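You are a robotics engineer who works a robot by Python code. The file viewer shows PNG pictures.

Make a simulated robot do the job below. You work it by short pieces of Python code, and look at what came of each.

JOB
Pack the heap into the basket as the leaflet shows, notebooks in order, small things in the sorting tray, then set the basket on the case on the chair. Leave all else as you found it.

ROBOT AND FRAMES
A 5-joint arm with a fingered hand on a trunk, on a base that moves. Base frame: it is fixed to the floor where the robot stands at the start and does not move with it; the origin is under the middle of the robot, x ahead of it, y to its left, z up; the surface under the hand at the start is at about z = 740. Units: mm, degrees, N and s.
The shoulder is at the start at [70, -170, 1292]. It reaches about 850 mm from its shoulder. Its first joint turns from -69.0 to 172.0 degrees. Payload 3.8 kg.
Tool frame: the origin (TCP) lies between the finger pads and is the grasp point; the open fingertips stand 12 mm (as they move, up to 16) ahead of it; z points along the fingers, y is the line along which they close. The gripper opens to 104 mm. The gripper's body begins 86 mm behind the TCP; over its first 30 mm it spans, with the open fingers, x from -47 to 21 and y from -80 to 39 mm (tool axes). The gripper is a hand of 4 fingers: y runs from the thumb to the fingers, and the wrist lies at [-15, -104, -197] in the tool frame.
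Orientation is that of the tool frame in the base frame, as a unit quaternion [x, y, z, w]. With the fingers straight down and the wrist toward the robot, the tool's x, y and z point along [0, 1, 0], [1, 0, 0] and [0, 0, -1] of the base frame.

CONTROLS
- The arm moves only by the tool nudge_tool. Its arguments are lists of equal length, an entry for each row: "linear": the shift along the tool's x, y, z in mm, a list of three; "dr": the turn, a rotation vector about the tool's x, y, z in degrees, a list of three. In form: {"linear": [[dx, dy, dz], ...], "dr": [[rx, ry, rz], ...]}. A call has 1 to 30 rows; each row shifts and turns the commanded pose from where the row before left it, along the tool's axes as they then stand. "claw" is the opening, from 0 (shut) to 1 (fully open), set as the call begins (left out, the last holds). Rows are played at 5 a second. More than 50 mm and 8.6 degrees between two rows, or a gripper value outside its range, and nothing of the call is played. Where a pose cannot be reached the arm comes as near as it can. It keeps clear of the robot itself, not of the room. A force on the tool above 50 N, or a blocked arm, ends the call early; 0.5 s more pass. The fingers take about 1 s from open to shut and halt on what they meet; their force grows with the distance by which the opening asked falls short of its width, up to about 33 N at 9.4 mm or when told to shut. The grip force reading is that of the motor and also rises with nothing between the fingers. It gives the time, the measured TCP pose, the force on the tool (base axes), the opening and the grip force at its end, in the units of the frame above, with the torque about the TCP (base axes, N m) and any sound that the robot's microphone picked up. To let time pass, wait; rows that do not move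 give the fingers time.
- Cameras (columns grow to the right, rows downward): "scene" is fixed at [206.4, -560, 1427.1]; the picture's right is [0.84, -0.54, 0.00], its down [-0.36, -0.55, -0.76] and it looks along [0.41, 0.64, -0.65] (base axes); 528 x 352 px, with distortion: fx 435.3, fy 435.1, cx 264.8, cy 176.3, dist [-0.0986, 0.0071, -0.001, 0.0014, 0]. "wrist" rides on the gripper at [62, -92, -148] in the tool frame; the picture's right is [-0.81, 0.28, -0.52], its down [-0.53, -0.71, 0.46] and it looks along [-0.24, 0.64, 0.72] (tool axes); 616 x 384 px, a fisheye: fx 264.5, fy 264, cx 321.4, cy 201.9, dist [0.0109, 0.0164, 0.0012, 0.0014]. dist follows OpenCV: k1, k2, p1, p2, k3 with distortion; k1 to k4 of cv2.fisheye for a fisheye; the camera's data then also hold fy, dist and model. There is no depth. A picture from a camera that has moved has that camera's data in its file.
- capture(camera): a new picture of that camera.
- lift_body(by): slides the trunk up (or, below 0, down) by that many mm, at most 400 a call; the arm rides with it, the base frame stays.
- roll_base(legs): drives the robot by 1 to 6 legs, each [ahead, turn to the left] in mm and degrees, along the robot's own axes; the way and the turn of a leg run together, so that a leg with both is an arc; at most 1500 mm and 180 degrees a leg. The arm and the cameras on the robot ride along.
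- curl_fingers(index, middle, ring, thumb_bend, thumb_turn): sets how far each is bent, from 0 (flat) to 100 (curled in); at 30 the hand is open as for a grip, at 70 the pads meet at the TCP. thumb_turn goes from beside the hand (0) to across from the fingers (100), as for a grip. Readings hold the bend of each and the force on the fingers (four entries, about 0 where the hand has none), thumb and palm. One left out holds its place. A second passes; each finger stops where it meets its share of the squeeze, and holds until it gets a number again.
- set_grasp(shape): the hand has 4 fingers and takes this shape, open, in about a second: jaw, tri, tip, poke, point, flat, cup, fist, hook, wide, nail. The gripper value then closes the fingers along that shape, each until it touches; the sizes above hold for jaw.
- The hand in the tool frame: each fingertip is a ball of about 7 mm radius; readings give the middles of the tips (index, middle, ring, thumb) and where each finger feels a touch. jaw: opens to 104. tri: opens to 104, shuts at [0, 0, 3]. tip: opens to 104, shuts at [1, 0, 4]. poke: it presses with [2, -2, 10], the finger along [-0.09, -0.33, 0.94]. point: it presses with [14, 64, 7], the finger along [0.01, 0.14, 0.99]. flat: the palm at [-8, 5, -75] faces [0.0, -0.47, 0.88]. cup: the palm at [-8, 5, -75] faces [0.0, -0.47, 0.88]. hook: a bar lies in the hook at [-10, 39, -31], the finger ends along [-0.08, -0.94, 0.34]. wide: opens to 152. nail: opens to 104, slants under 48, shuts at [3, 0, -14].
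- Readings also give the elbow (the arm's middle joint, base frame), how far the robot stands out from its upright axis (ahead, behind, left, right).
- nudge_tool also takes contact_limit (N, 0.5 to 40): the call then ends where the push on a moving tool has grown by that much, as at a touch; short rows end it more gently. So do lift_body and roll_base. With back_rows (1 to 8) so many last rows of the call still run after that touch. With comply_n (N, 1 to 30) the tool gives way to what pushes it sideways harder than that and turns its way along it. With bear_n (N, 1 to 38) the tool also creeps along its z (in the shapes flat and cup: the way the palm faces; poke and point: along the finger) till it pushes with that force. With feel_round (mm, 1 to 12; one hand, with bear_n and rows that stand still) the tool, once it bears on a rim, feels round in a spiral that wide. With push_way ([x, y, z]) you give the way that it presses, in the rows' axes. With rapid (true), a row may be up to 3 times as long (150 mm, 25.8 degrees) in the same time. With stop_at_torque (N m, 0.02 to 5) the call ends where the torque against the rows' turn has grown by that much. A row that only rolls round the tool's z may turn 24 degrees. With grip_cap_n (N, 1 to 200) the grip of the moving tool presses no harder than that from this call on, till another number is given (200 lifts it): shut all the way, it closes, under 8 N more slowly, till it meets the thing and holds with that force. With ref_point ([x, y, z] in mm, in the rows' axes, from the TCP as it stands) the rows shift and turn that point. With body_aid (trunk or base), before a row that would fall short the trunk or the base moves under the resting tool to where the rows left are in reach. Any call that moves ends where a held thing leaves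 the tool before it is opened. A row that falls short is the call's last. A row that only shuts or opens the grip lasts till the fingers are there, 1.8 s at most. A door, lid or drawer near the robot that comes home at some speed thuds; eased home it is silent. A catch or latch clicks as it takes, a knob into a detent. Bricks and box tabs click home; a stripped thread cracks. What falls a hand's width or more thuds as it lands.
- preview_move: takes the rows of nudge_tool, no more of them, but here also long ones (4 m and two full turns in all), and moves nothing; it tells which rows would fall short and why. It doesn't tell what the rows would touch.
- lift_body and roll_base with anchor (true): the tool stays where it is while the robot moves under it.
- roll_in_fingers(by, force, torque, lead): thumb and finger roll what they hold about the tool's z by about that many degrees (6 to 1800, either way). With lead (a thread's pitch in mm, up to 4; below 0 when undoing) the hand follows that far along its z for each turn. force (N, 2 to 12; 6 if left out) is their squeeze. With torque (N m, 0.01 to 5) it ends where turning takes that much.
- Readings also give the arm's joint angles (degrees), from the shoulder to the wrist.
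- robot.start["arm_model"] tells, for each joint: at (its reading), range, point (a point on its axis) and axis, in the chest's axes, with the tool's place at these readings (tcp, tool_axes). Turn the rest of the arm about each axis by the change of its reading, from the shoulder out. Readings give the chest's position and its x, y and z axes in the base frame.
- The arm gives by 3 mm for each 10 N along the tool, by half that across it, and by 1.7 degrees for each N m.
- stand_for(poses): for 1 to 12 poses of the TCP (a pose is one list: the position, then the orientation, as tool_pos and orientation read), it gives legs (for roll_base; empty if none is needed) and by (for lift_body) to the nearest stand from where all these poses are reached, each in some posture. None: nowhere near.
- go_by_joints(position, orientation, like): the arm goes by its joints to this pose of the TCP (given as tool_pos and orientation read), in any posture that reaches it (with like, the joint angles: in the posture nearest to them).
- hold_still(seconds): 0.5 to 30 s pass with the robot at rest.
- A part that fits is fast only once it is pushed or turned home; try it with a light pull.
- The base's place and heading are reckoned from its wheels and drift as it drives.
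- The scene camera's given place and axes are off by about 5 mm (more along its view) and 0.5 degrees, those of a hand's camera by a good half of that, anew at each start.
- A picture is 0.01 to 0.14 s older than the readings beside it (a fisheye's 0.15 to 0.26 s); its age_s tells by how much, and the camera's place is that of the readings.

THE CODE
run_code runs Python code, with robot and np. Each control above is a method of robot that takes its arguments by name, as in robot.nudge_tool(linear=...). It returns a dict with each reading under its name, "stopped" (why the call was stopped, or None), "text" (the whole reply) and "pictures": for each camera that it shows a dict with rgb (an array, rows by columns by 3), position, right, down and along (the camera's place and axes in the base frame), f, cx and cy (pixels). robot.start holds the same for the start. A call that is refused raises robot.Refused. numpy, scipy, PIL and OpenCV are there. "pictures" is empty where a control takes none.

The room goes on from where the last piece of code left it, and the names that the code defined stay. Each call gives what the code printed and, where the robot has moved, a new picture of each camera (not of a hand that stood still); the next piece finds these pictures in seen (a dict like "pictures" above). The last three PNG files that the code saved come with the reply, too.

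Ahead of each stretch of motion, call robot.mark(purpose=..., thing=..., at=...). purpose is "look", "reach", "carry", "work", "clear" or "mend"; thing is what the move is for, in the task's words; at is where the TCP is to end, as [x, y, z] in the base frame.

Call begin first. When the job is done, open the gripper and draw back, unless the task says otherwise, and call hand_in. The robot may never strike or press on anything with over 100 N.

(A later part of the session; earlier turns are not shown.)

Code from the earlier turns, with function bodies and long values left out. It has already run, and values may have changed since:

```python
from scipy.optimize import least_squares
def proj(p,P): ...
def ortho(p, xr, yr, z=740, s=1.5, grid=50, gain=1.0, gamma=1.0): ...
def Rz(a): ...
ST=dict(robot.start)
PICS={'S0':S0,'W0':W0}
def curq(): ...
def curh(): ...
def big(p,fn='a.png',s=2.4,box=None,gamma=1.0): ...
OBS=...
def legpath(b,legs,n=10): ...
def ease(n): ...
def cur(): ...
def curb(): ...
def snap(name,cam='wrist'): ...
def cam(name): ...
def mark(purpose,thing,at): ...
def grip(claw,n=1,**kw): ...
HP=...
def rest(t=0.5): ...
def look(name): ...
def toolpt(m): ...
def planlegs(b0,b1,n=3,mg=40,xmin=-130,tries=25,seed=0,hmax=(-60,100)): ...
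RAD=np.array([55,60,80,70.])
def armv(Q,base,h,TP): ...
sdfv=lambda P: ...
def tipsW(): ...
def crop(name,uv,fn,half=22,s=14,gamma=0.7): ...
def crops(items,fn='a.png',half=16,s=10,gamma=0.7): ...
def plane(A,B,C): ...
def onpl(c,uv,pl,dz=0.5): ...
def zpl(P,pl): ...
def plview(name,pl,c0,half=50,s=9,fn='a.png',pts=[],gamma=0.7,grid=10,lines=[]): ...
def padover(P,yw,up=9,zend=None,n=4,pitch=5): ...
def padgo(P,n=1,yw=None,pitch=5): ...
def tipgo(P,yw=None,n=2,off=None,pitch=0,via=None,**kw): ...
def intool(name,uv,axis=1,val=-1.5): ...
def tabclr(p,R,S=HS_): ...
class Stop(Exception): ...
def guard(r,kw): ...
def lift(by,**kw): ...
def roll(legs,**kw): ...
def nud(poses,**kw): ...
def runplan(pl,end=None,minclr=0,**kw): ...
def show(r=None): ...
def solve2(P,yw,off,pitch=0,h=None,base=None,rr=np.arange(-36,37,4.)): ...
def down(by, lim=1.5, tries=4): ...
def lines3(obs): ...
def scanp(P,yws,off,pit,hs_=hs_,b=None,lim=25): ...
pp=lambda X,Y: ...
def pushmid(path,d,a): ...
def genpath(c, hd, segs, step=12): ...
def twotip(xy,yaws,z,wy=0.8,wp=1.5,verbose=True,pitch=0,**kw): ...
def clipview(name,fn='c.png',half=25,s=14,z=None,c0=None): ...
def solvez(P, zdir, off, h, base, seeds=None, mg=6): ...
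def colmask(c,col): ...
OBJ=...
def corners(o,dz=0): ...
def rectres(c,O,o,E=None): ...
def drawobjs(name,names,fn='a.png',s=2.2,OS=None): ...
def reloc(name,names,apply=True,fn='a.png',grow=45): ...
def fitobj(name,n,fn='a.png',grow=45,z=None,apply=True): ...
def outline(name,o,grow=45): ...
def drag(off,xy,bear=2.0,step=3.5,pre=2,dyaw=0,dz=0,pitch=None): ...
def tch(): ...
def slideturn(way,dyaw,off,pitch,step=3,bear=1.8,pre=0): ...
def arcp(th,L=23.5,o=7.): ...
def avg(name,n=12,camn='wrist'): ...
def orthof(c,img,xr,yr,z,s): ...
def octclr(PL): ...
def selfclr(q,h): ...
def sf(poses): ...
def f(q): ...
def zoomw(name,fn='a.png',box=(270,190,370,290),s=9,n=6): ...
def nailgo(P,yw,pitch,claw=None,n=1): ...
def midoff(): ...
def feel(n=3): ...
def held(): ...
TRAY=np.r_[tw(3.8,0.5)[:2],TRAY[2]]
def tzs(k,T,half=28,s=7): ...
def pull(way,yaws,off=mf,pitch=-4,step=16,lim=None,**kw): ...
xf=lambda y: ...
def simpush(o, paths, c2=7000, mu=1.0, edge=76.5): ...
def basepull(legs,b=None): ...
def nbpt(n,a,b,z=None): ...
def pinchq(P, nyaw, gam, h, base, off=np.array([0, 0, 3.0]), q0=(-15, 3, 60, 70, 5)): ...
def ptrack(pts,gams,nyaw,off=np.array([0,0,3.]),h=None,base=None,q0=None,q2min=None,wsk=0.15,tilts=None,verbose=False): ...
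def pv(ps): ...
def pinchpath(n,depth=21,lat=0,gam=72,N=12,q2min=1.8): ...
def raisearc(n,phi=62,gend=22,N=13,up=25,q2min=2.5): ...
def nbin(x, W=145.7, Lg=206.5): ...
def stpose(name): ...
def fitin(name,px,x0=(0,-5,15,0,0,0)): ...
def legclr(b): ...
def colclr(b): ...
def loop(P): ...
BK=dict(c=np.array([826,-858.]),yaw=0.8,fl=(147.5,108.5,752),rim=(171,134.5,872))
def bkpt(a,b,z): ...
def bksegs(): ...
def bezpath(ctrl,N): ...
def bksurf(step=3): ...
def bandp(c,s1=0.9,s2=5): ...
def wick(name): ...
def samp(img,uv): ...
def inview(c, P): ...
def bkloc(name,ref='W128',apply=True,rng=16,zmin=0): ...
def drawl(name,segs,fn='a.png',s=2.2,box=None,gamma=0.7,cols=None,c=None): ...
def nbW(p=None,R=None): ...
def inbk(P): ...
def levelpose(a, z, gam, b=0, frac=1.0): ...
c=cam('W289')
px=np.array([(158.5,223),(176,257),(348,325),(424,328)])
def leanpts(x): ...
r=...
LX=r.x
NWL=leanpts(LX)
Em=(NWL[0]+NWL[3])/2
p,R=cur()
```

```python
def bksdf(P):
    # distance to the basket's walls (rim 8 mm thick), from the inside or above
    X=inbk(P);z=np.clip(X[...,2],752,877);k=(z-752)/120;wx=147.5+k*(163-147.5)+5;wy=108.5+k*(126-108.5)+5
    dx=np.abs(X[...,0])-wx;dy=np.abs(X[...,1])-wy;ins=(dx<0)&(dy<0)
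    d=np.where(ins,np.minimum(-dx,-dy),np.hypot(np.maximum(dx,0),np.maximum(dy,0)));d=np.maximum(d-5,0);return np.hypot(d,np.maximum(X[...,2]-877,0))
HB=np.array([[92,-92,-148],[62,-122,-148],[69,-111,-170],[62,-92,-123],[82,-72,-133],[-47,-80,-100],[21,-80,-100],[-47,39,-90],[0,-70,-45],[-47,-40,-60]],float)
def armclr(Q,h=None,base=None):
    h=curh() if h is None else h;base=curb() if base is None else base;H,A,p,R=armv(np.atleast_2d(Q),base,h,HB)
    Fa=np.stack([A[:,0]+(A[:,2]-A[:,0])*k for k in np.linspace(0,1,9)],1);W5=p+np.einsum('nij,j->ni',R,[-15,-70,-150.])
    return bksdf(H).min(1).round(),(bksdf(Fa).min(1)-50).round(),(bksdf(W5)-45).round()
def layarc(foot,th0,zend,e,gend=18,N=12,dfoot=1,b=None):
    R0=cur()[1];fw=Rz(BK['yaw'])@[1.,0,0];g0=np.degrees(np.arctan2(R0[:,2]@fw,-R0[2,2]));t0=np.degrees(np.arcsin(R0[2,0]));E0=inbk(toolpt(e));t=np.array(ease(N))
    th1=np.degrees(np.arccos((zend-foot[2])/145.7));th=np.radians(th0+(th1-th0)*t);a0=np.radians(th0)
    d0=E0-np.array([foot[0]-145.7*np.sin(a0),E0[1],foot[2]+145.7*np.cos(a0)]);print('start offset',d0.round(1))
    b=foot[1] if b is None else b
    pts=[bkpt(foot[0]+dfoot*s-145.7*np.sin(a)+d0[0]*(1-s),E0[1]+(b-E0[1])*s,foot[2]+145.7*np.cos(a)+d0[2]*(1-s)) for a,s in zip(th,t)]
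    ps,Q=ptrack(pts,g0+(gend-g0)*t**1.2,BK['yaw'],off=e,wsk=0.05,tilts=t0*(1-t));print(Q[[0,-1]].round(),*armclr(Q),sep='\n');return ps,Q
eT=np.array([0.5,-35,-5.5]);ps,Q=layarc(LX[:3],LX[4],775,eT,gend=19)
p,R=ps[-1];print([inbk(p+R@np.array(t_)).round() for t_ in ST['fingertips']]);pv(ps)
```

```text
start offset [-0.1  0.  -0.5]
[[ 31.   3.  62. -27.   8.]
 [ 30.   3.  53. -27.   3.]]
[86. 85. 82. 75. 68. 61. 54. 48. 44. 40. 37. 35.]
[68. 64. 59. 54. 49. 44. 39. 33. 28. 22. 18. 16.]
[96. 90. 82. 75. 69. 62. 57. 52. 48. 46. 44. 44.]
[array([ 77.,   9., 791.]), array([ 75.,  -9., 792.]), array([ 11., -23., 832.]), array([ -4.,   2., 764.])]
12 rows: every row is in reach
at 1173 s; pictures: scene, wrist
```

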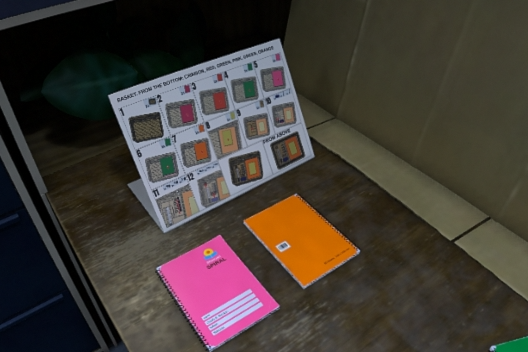

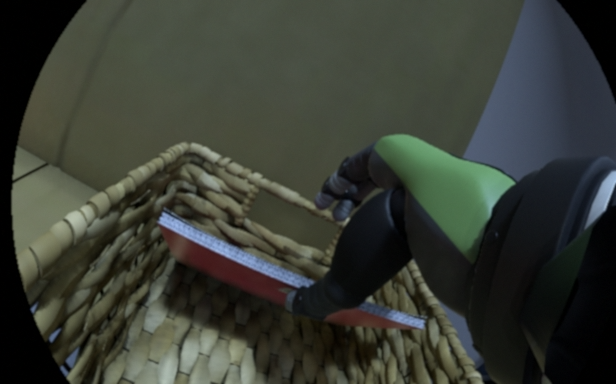

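```python
nud(ps[:7]);tch();p=snap('W290');big(p,'a.png',2,gamma=0.7)
```

```text
t 1174.5 p [ 872.4 -856.4  824.8] ypr [-1.9 24.2  2.4] q [ 27.9   3.   61.9 -28.5   5.3] h 1277.7 base [ 149.5 -705.2    3. ] F [-0.5, -0.7, -0.2] w 72.3 gf 0.1 ff [0.0, 0.0, 0.0, 0.0, 0.8, 0.1] 
    ['touch: [-, -, -, [0.3, -37.8, -8.6]]']
tips [9.1, 43.3, 4.5] [0.5, -44.2, 2.8] bend [42.0, 43.0, 95.0, 42.0, 99.0] ff [0.0, 0.0, 0.0, 0.0, 0.8, 0.1] F [-0.5, -0.7, -0.2] ['touch: [-, -, -, [0.3, -37.8, -8.6]]'] [[913.9, -848.4, 838.8], [833.3, -854.5, 804.1]]
at 1174 s; pictures: scene, wrist, a.png
```

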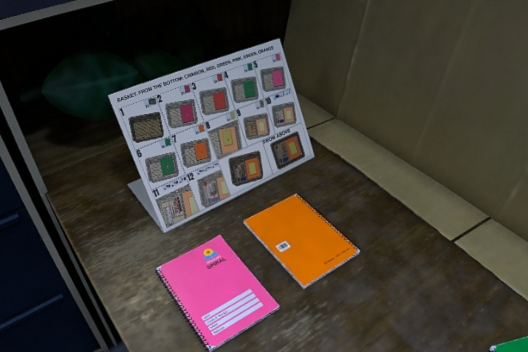

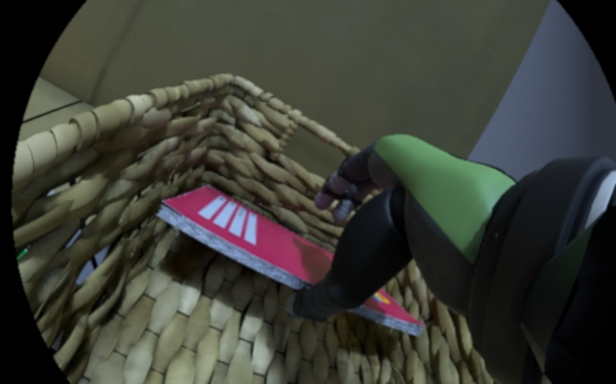

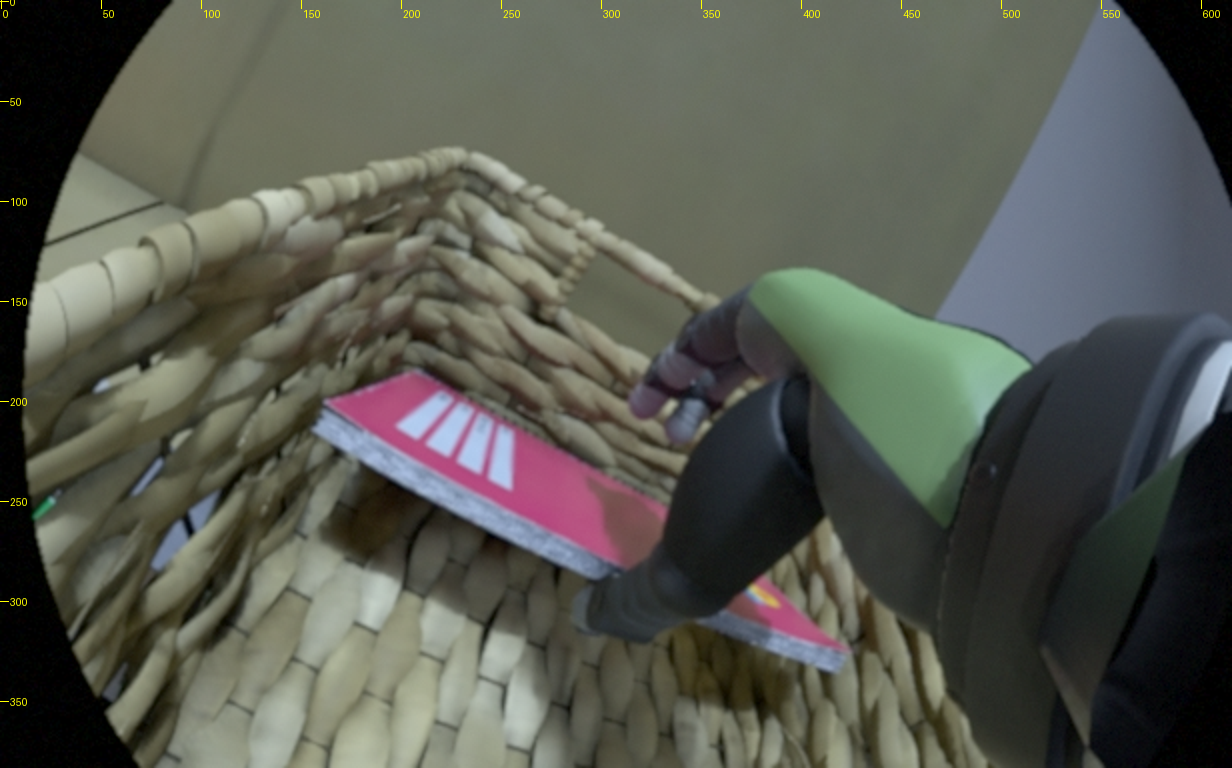

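```python
nud(ps[7:]);tch()
P0=toolpt(eT);fw=Rz(BK['yaw'])@[1.,0,0]
ps2,Q=ptrack([P0-fw*d+[0,0,z] for d,z in ((3,0),(7,0),(11,1),(16,4))],[18,17,16,14],BK['yaw'],off=eT,wsk=0.05);print(*armclr(Q))
mark('clear','crimson notebook',(700,-858,960));nud(ps2);tch()
look('W291');big(PICS['W291'],'a.png',2,gamma=0.7)
```

```text
t 1175.9 p [ 860.4 -856.   780.4] ypr [-0.  19.2  0. ] q [ 29.4   2.7  53.7 -26.9   2.8] h 1277.7 base [ 149.6 -705.3    3. ] F [-0.2, 0.1, -0.2] w 71.5 gf 0.1 ff [0.0, 0.1, 0.1, 0.0, 0.9, 0.0] 
    ['touch: [-, -, -, [0.4, -37.8, -4.7]]']
tips [9.1, 43.3, 4.5] [0.5, -44.2, 2.8] bend [42.0, 43.0, 95.0, 43.0, 99.0] ff [0.0, 0.1, 0.1, 0.0, 0.9, 0.0] F [-0.2, 0.1, -0.2] ['touch: [-, -, -, [0.4, -37.8, -4.7]]'] [[902.8, -846.9, 790.4], [819.6, -855.5, 763.2]]
[36. 36. 35. 37.] [17. 19. 21. 27.] [43. 42. 41. 42.]
t 1177.2 p [ 845.5 -857.8  782.5] ypr [-0.2 13.7 -0.1] q [ 28.4   2.8  58.6 -36.2   2.9] h 1277.7 base [ 149.5 -705.2    3. ] F [-0.2, 0.2, 0.9] w 70.5 gf 0.0 ff [0.0, 0.1, 0.0, 0.1, 0.0, 0.1] 
tips [9.1, 43.3, 4.5] [-0.1, -42.8, 3.1] bend [42.0, 43.0, 95.0, 44.0, 99.0] ff [0.0, 0.1, 0.0, 0.1, 0.0, 0.1] F [-0.2, 0.2, 0.9] [] [[888.6, -848.9, 788.3], [804.6, -857.8, 769.4]]
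at 1178 s; pictures: scene, wrist, a.png
```

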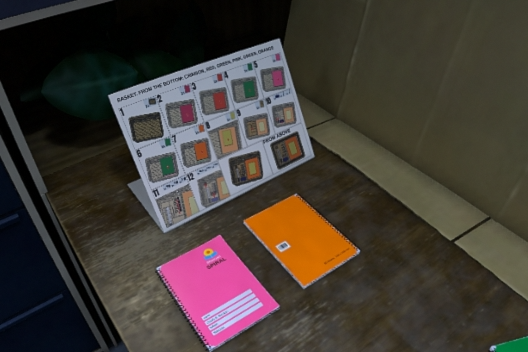

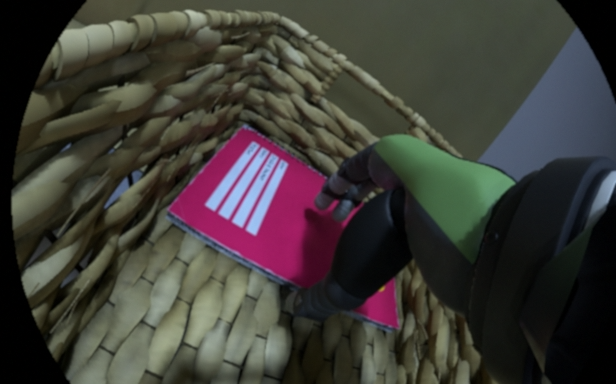

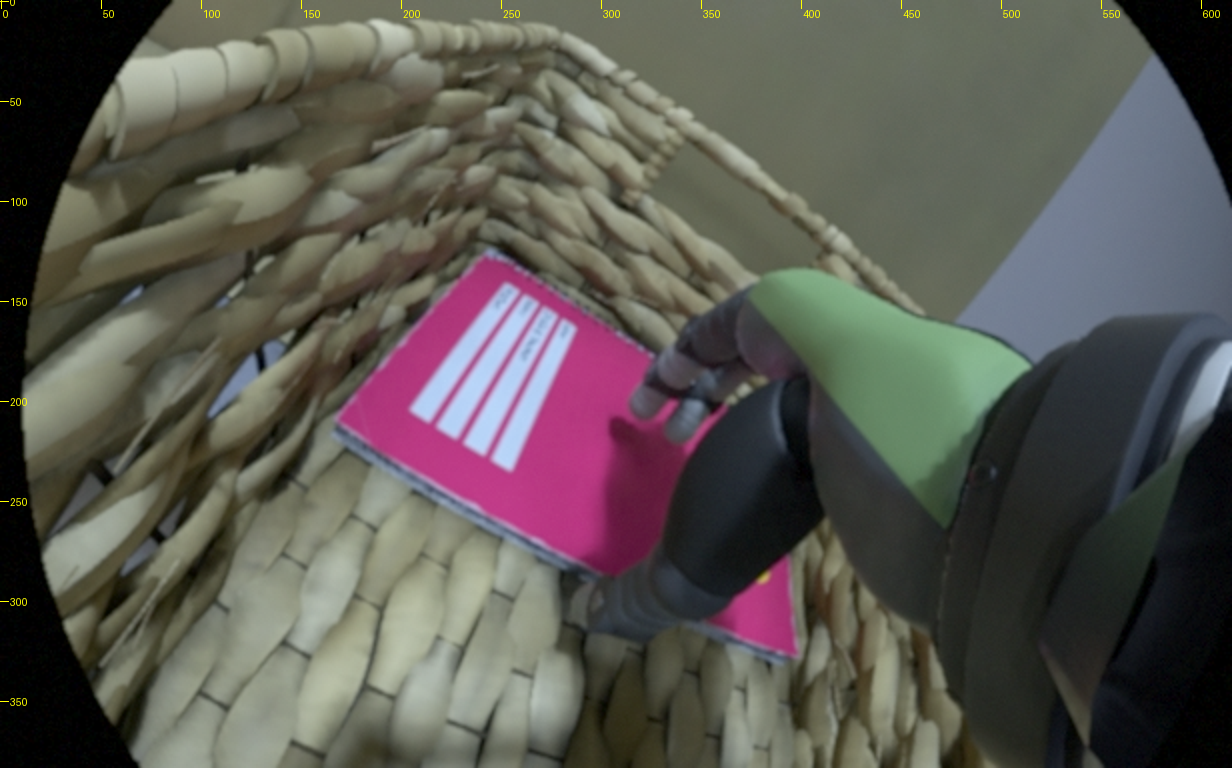

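```python
OBJ['crimson']=[897,-857,0.8,145.7,206.5,761.5,'crimson'];x=fitobj('W291','crimson',grow=20,fn=None);print(inbk(np.r_[x[:2],0]));bkloc('W291',apply=False)
def pinchbase(n,depth=24,lx=362,ly=-172,dh=0):
    P=nbpt(n,-73+depth,0);a=OBJ[n][2]+dh;return np.r_[P[:2]-Rz(a)[:2,:2]@[lx,ly],a]
bR=pinchbase('red',26);print(bR)
L=planlegs(curb(),bR,n=2,mg=40,xmin=-172,hmax=(-40,70),tries=10)
for b in legpath(curb(),L,n=4):
    H,A,p,R=armv(curq()[None],b,1415,HP);print(b.round(),p[0].round(),round(sdfv(H).min()),round((sdfv(A)-RAD).min()),round(colclr(b)))
```

```text
crimson [ 895.8 -855.1    1.3] moved [-1.2  1.9  0.5] n 227 inl 0.94
[69.8  1.9  0. ]
basket seen shifted by [4.1 4.2 1.9 0.5] ncc [   0.5 3033.1] next [np.float32(0.51), np.float32(0.48), np.float32(0.44), np.float32(0.41)]
[-163.9 -728.    39.1]
legs [[-260.4, -4.0], [-57.3, 40.1]] cost 1.7 via [[-111.0, -710.0, -1.0], [-164.0, -728.0, 39.0]] col 36
[ 149. -705.    3.] [ 846. -857.  919.] 39 155 36
[  84. -708.    2.] [ 779. -872.  919.] 39 155 86
[  19. -710.    1.] [ 710. -886.  919.] 39 170 135
[ -46. -710.   -0.] [ 642. -898.  919.] 61 203 182
[-111. -710.   -1.] [ 574. -910.  919.] 67 249 226
[-125. -711.    9.] [ 584. -789.  919.] 63 232 253
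[-139. -714.   19.] [ 573. -667.  919.] 85 232 265
[-152. -720.   29.] [ 541. -550.  919.] 153 251 245
[-164. -728.   39.] [ 489. -440.  919.] 170 276 231
at 1178 s; pictures: none, as the robot has not moved
```

```python
import inspect
print(OBJ,BK,TRAY,curb(),curh(),curq())
print({k:np.round(v,0).tolist() if hasattr(v,'__len__') else v for k,v in OBS.items()})
```

```text
{'pink': [386.5, -111.5, 3.7, 145.7, 206.5, 749.3, 'pink'], 'orange': [np.float64(594.6147386894268), np.float64(-94.52635017388164), np.float64(3.300435644939372), 146, 203, 749.3, 'orange'], 'crimson': [np.float64(895.7538131988491), np.float64(-855.1372541441214), np.float64(1.338717047761759), 145.7, 206.5, 761.5, 'crimson'], 'red': [262, -603.5, 39.1, 145.7, 206.5, 749.3, 'red'], 'card': [423.5, -610, -16.8, 127, 77, 744, 'card'], 'g1': [737.3, -588.3, -14.2, 145.7, 206.5, 756, 'green'], 'g2': [647.8, -638, -12.5, 145.7, 206.5, 749.3, 'green']} {'c': array([ 826., -858.]), 'yaw': 0.8, 'fl': (147.5, 108.5, 752), 'rim': (171, 134.5, 872)} [ 288.7 -727.1  -62.6] [ 149.5 -705.2    3. ] 1277.7 [ 28.4   2.8  58.4 -36.    3.1]
{'heap': [545, 995, -760, -255, 768], 'basket': [644, 1006, -1006, -715, 876], 'tab': [353.0, 396.0, -800.0, -742.0, 802.0], 'trayb': [289.0, 483.0, -898.0, -672.0, 772.0], 'parked': [300, 675, -220, 15, 754], 'red': [130, 380, -730, -470, 755]}
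at 1178 s; pictures: none, as the robot has not moved
```

```python
print(armclr(curq()))
L=[[-260.4,-4.0],[-57.3,40.1]]
P=legpath(curb(),L,n=8);print(P[-1],min(colclr(b) for b in P),pinchbase('red',26))
mark('clear','crimson notebook',cur()[0]+[0,0,137])
lift(137)
mark('reach','red notebook',nbpt('red',-47,0))
roll(L)
look('W292');big(PICS['W292'],'a.png',s=2,gamma=0.75)
```

```text
(array([37.]), array([27.]), array([42.]))
[-163.9 -727.9   39.1] 36.453295681084796 [-163.9 -728.    39.1]
t 1179.9 p [ 845.3 -857.9  918.5] ypr [-0.3 14.1 -0. ] q [ 28.5   2.8  58.3 -35.9   3.1] h 1414.4 base [ 148.4 -704.8    3. ] F [-0.4, -0.2, -0.5] w 70.5 gf 0.0 ff [0.1, 0.0, 0.0, 0.1, 0.0, 0.0] 
t 1183.8 p [ 488.1 -447.9  919.1] ypr [35.2 13.9 -0.1] q [ 28.5   2.8  58.4 -36.1   3. ] h 1413.4 base [-167.2 -729.9   38.4] F [-0.4, -0.5, -0.3] w 70.5 gf 0.0 ff [0.0, 0.0, 0.0, 0.1, 0.0, 0.0]
at 1184 s; pictures: scene, wrist, a.png
```

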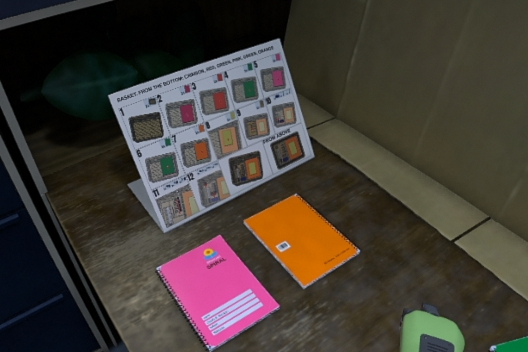

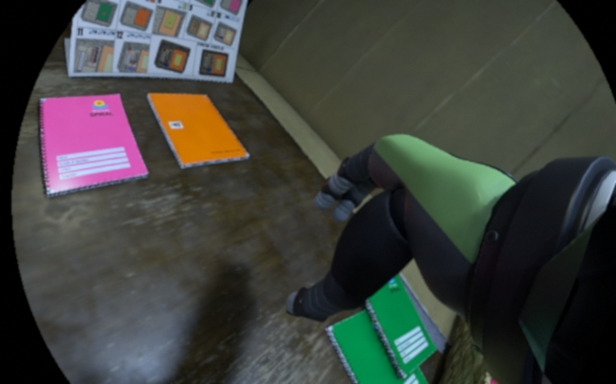

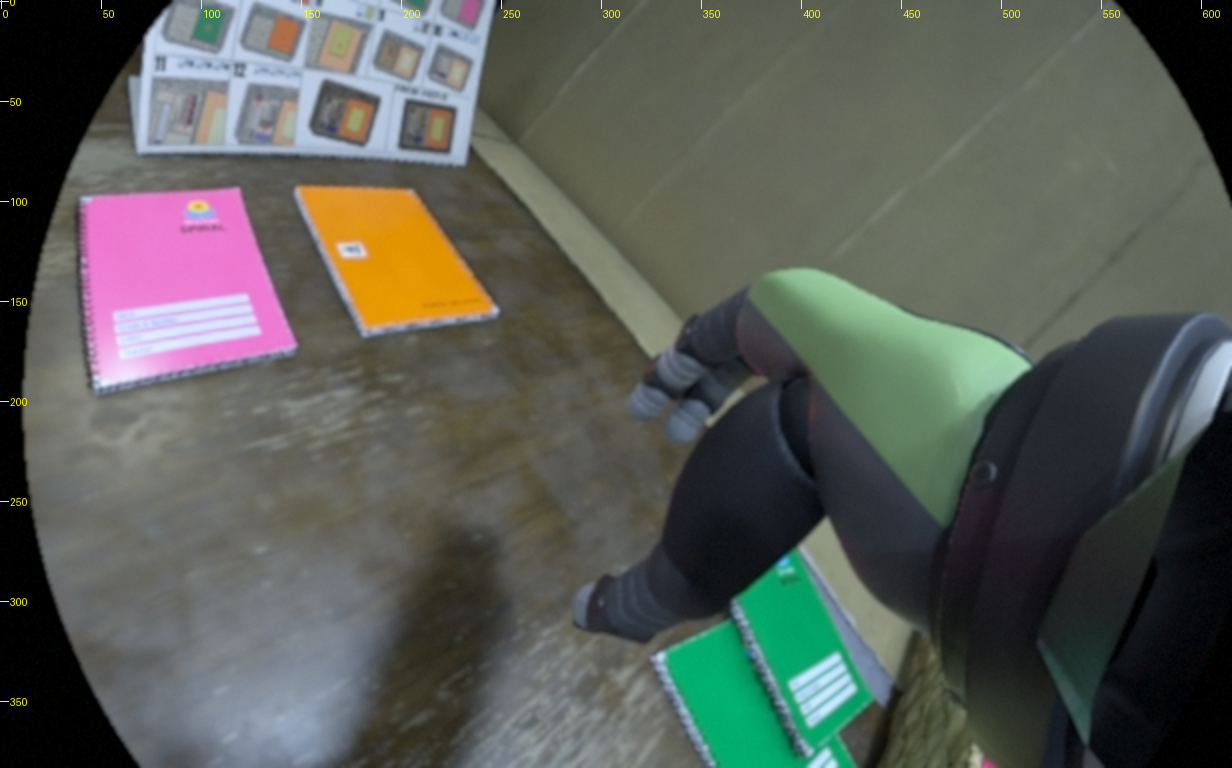

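```python
reloc('W292',['pink','orange','g2'])
o=OBJ['red'];print(pinchbase('red',26),curb())
fw=Rz(o[2])@[1.,0,0]
P1=nbpt('red',-73+8,0,z=800+118)
P0=toolpt([0,0,3]);t=np.array(ease(10))
ps,Q=ptrack(P0+(P1-P0)*t[:,None],14+(28-14)*t,o[2],q2min=2.5,verbose=True)
pv(ps)
```

```text
reloc shift [-2.8  0.7 -0. ] at [ 495.2 -166. ] inliers {'pink': 184, 'orange': 144, 'g2': 44} 0.89
base [-170.3 -728.6   38.3]
[-163.9 -728.    39.1] [-170.3 -728.6   38.3]
  q [ 24.6   2.9  64.3 -37.3   3.1] err 0.0 gam 14.7 tilt -0.1 skew -3.8
  q [ 17.6   3.   74.3 -39.    3.4] err 0.0 gam 16.0 tilt -0.1 skew -3.7
  q [  9.5   3.2  84.6 -39.5   3.7] err 0.0 gam 17.7 tilt -0.1 skew -3.4
  q [  1.8   3.4  93.1 -38.7   4. ] err 0.0 gam 19.3 tilt -0.0 skew -3.0
  q [ -5.7   3.7 100.1 -36.5   4.2] err 0.0 gam 21.0 tilt -0.0 skew -2.6
  q [-13.1   4.  105.9 -33.2   4.4] err 0.0 gam 22.7 tilt -0.0 skew -2.0
  q [-20.5   4.4 110.5 -28.7   4.6] err 0.0 gam 24.3 tilt -0.0 skew -1.4
  q [-27.9   4.9 113.9 -23.1   4.7] err 0.0 gam 26.0 tilt -0.0 skew -0.6
  q [-33.7   5.3 115.8 -17.8   4.8] err 0.0 gam 27.3 tilt 0.0 skew 0.1
  q [-36.6   5.5 116.5 -14.9   4.8] err 0.0 gam 28.0 tilt 0.0 skew 0.5
10 rows: every row is in reach
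at 1184 s; pictures: scene, wrist, a.png
```

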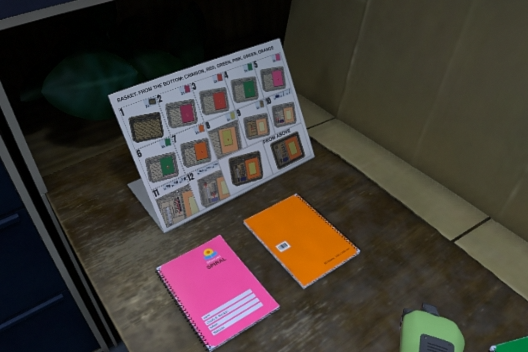

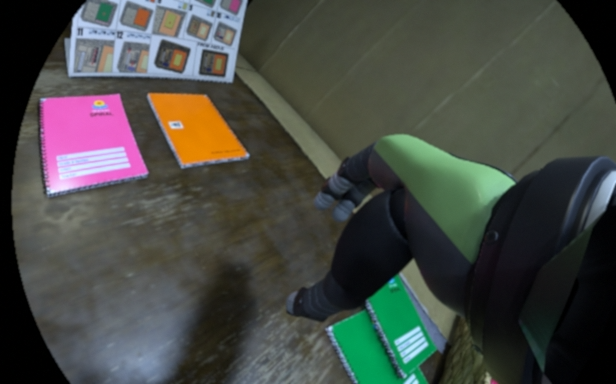

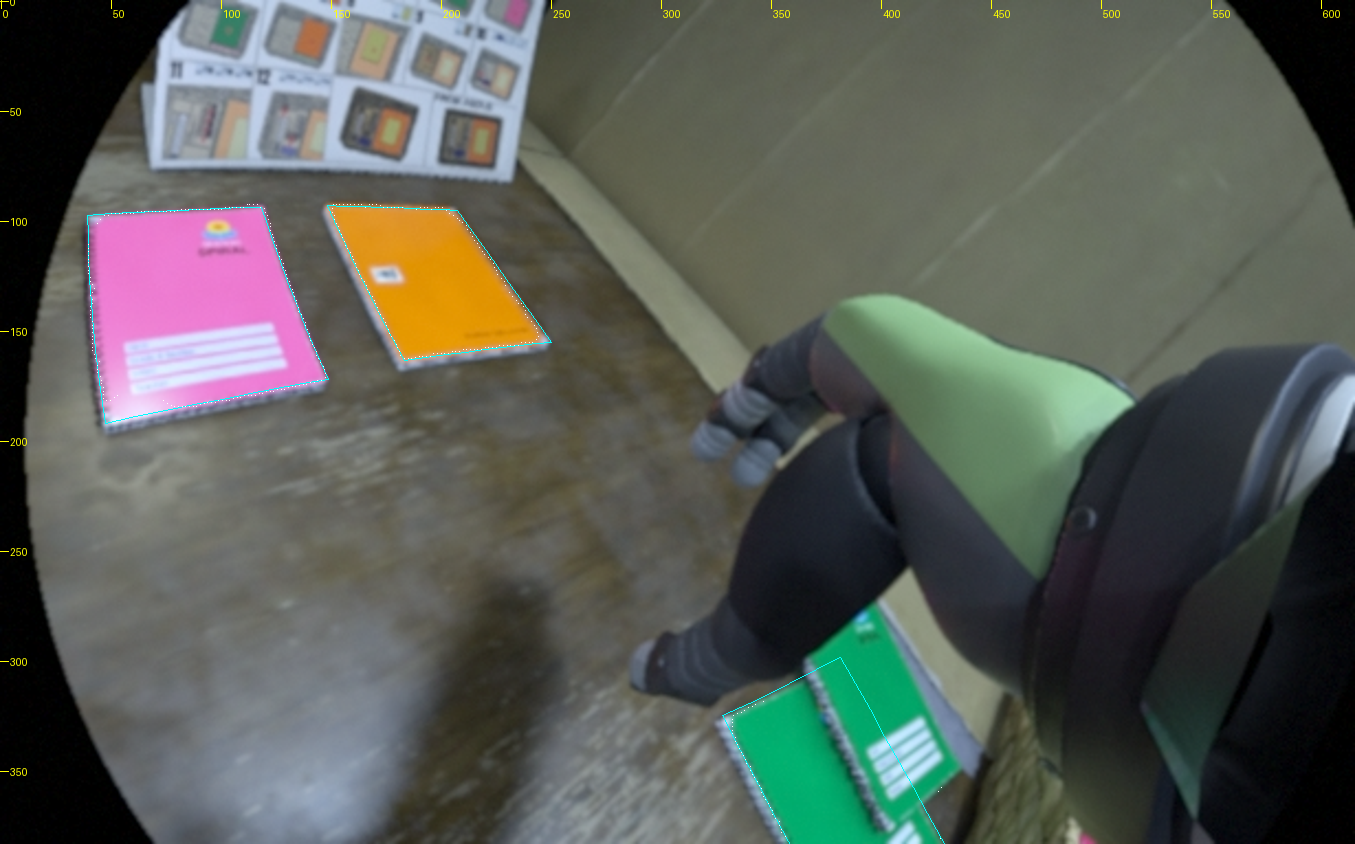

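```python
nud(ps);look('W293');fitobj('W293','red',apply=False);drawobjs('W293',['red','card'],'b.png')
```

```text
t 1186.8 p [ 210.4 -645.6  921. ] ypr [39.4 27.9  0.4] q [-36.7   5.5 116.6 -15.    5. ] h 1413.4 base [-170.5 -728.9   38.3] F [0.7, -0.8, -0.4] w 70.5 gf 0.1 ff [0.1, 0.0, 0.1, 0.0, 0.1, 0.0] 
red [ 258.9 -602.6   38.7] moved [-3.1  0.9 -0.4] n 223 inl 0.88
at 1187 s; pictures: scene, wrist, a.png, b.png
```

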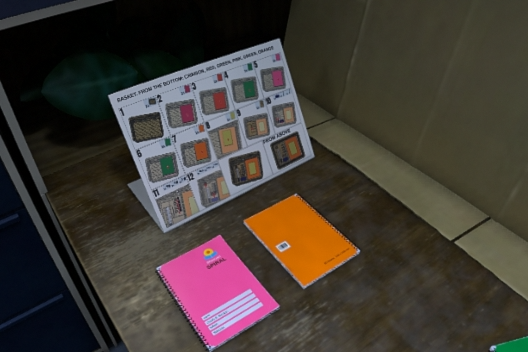

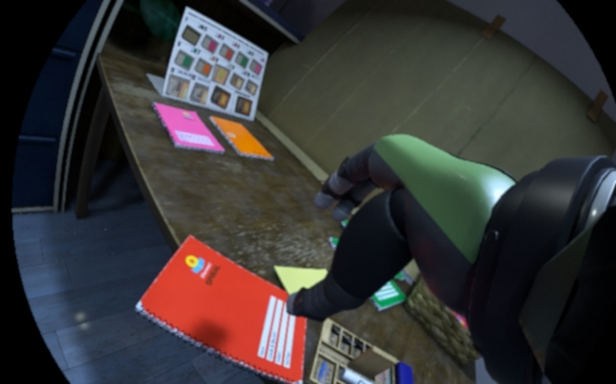

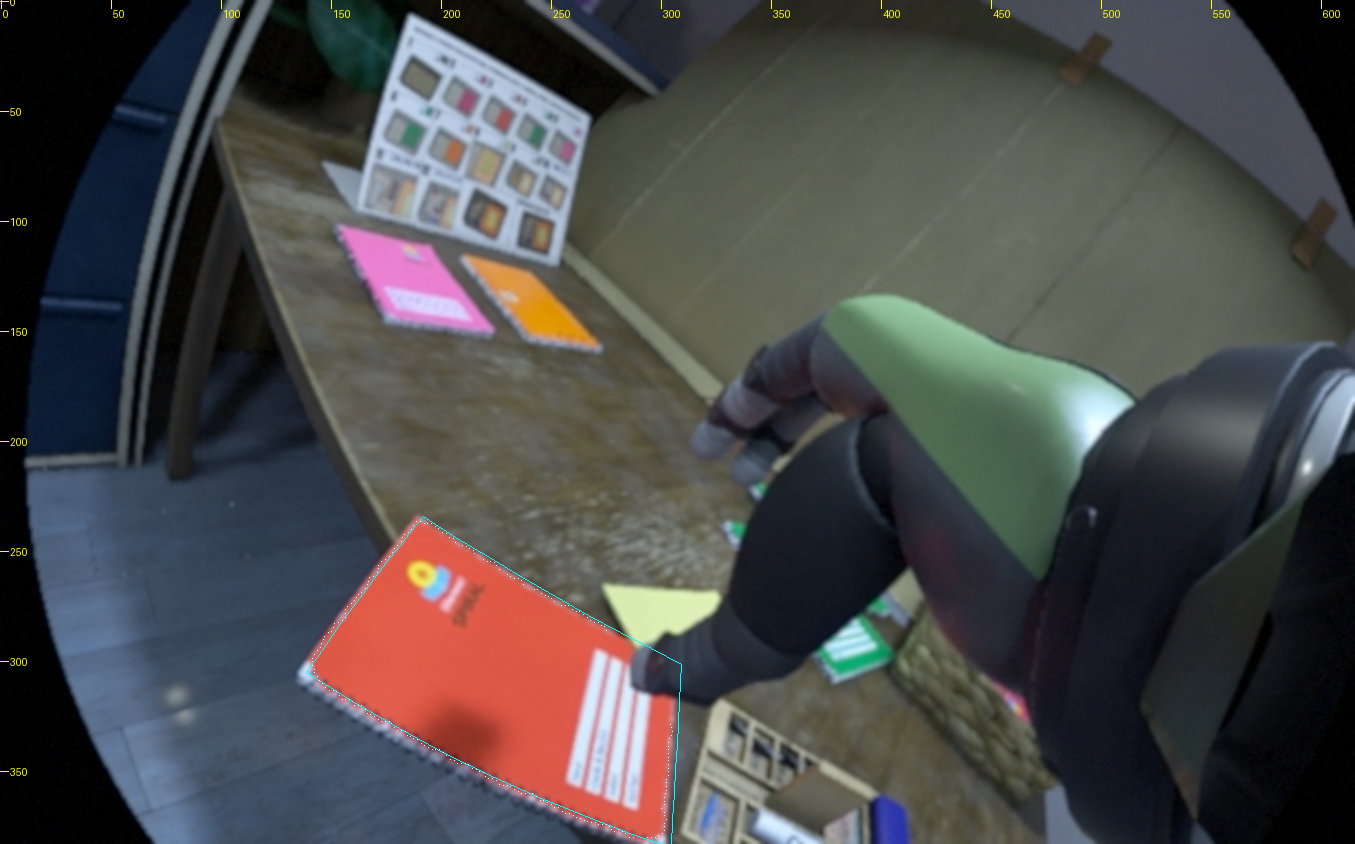

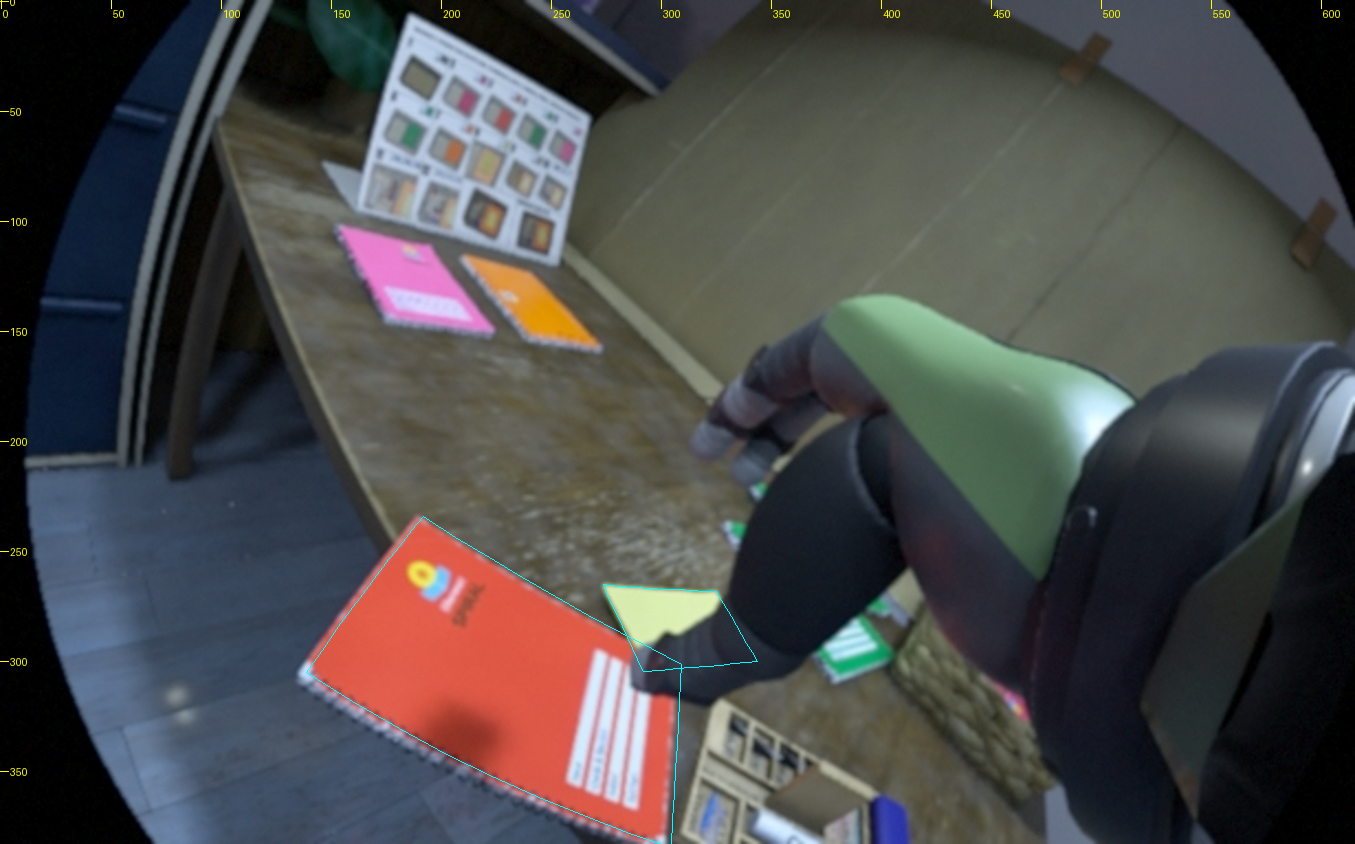

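```python
OBJ['red'][:3]=[258.9,-602.6,38.7]
lift(1295-curh());look('W294');fitobj('W294','red',apply=False)
ps=pinchpath('red',26,0,gam=72,q2min=2.5);pv(ps)
print(ST['fingertips'])
ortho(cam('W293'),(120,420),(-760,-440),z=745,s=3,grid=20,gamma=0.7).save('b.png')
```

```text
t 1189.2 p [ 211.1 -646.1  802.2] ypr [39.4 27.8  0.3] q [-36.6   5.6 116.7 -15.2   5.1] h 1296.3 base [-170.5 -726.5   38.3] F [-0.5, 0.6, -0.1] w 70.5 gf 0.0 ff [0.1, 0.0, 0.0, 0.0, 0.1, 0.0] 
red [ 260.2 -601.5   38.8] moved [1.3 1.1 0.1] n 191 inl 0.91
  q [-36.9   5.5 115.4 -11.9   4.7] err 0.0 gam 29.5 tilt 0.0 skew 1.2
  q [-37.3   5.5 112.5  -5.3   4.5] err 0.0 gam 32.9 tilt 0.0 skew 1.5
  q [-37.2   5.2 108.4   3.1   4.2] err 0.0 gam 37.2 tilt 0.0 skew 1.7
  q [-36.6   4.9 103.8  11.4   3.9] err 0.0 gam 41.4 tilt 0.0 skew 1.9
  q [-35.5   4.5  98.6  19.7   3.6] err 0.0 gam 45.7 tilt 0.0 skew 1.9
  q [-33.9   4.1  92.9  27.9   3.2] err 0.0 gam 49.9 tilt -0.0 skew 1.8
  q [-31.6   3.6  86.6  36.3   2.9] err 0.0 gam 54.2 tilt -0.0 skew 1.7
  q [-28.9   3.2  79.6  44.8   2.7] err 0.0 gam 58.4 tilt -0.0 skew 1.5
  q [-25.4   2.8  71.6  53.5   2.4] err 0.0 gam 62.6 tilt -0.0 skew 1.3
  q [-21.3   2.5  62.5  62.6   2.4] err 0.1 gam 66.8 tilt 0.1 skew 1.2
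  q [-17.4   2.3  54.2  70.2   2.9] err 0.3 gam 70.0 tilt 0.7 skew 1.2
  q [-15.1   2.2  49.4  74.4   3.1] err 0.4 gam 71.6 tilt 1.0 skew 1.3
[(-41, 26), (-58, 47), (60, 82)] [(-40, 20), (-58, 41), (58, 82)] [(-37, 13), (-57, 32), (56, 82)] [(-34, 5), (-55, 22), (53, 81)] [(-31, -3), (-53, 13), (51, 79)] [(-26, -12), (-49, 3), (49, 76)] [(-21, -20), (-45, -7), (47, 73)] [(-15, -28), (-40, -18), (46, 70)] [(-9, -37), (-34, -28), (45, 66)] [(-2, -45), (-28, -38), (45, 61)] [(4, -51), (-23, -46), (44, 57)] [(7, -55), (-20, -50), (44, 55)] 
12 rows: every row is in reach
[[9.1, 43.3, 4.5], [-9.5, 41.5, 2.5], [-24.6, -6.3, -55.7], [-0.1, -42.8, 3.1]]
at 1190 s; pictures: scene, wrist, a.png, b.png
```

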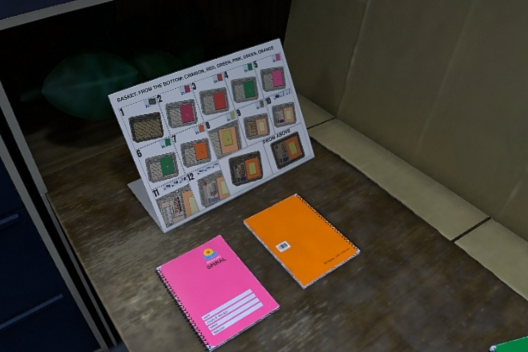

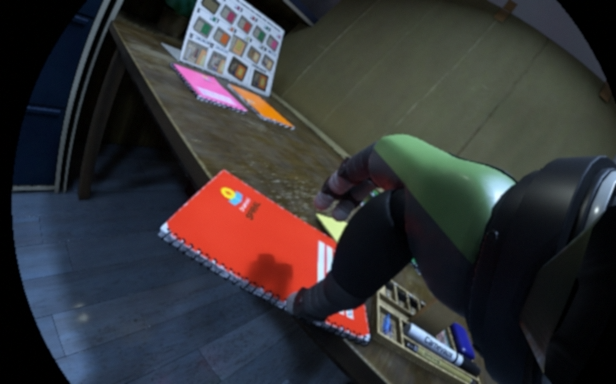

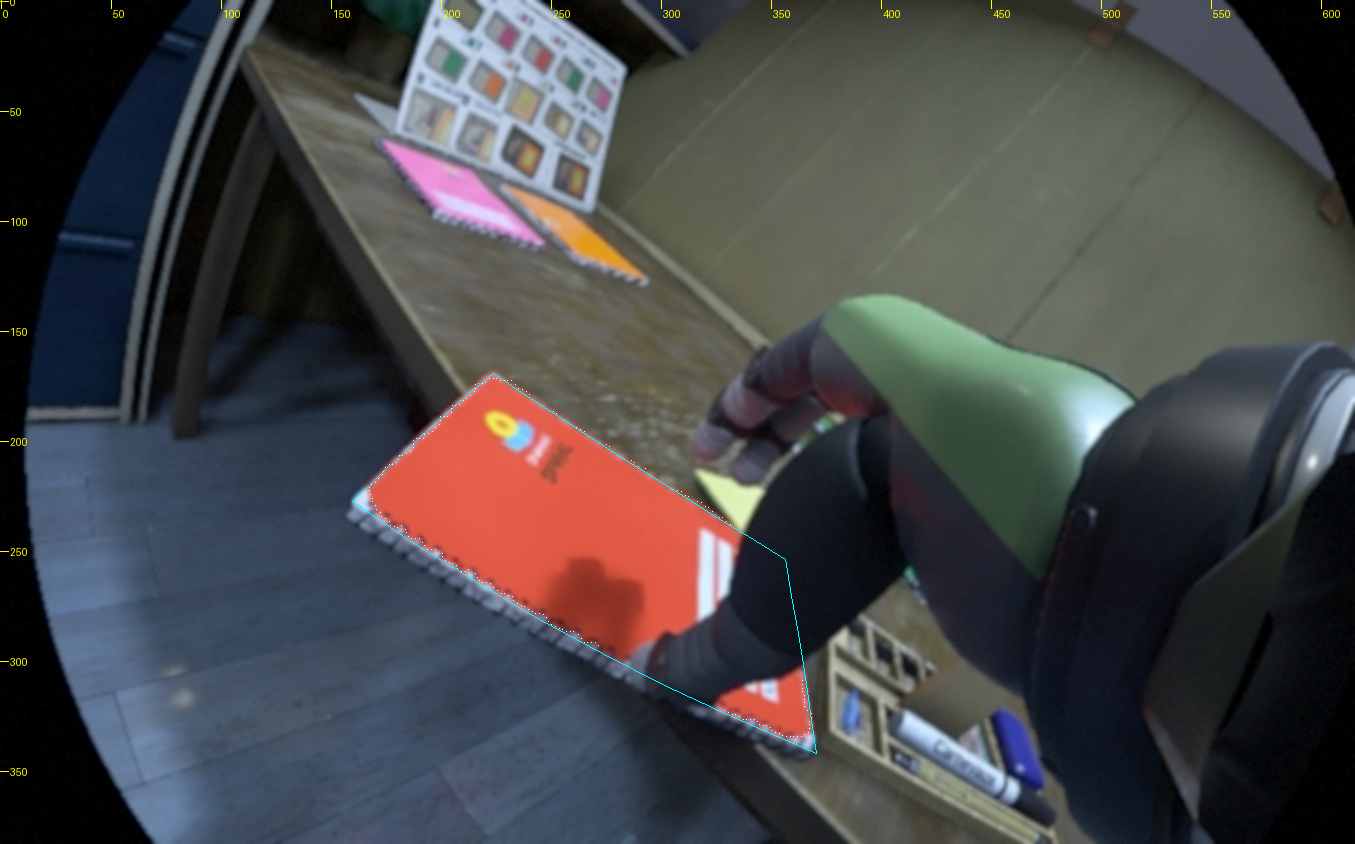

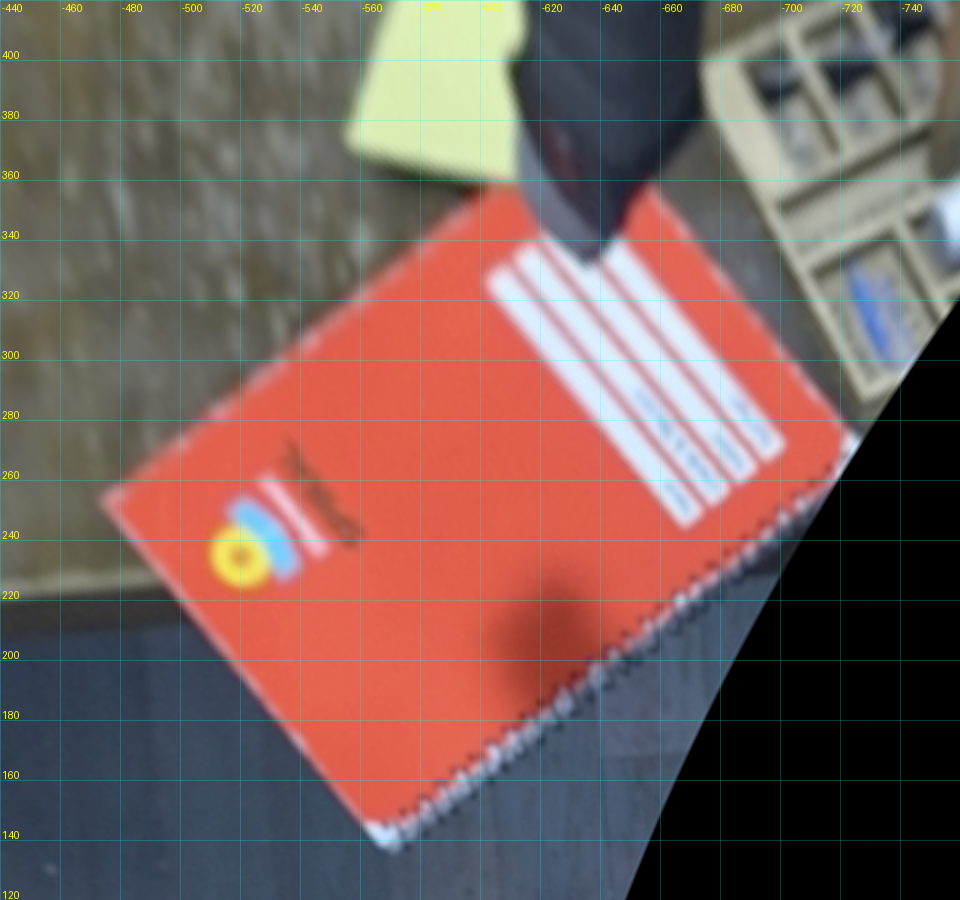

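```python
OBJ['red'][:3]=[259.7,-601.9,38.8]
import io,contextlib
with contextlib.redirect_stdout(io.StringIO()): ps=pinchpath('red',24,0,gam=72,q2min=2.5)
pv(ps)
nud(ps[:8],claw=0.9)
nud(ps[8:],claw=0.4)
look('W295');drawobjs('W295',['red']);print(toolpt([0,0,3]),nbpt('red',-49,0),ST['fingertips'])
```

```text
12 rows: every row is in reach
t 1191.7 p [ 212.9 -641.3  768.7] ypr [40.9 58.9 -0.8] q [-28.8   3.2  79.1  45.6   2.4] h 1296.3 base [-170.1 -726.3   38.3] F [-0.7, -0.1, 1.1] w 94.2 gf 0.1 ff [0.0, 0.0, 0.0, 0.1, 0.1, 0.0] 
t 1193.0 p [ 219.4 -634.7  746.3] ypr [37.2 71.   2.9] q [-15.4   2.3  49.7  73.7   3.3] h 1296.3 base [-170.5 -726.6   38.3] F [-0.2, -1.1, 0.5] w 43.1 gf 0.0 ff [0.0, 0.1, 0.0, 0.0, 0.0, 0.0] 
[ 221.6 -632.8  745.2] [ 221.5 -632.6  745.1] [[9.2, 27.2, 3.9], [-9.4, 28.5, 4.0], [-25.7, -7.1, -55.6], [-0.4, -29.7, 2.3]]
at 1193 s; pictures: scene, wrist, a.png
```

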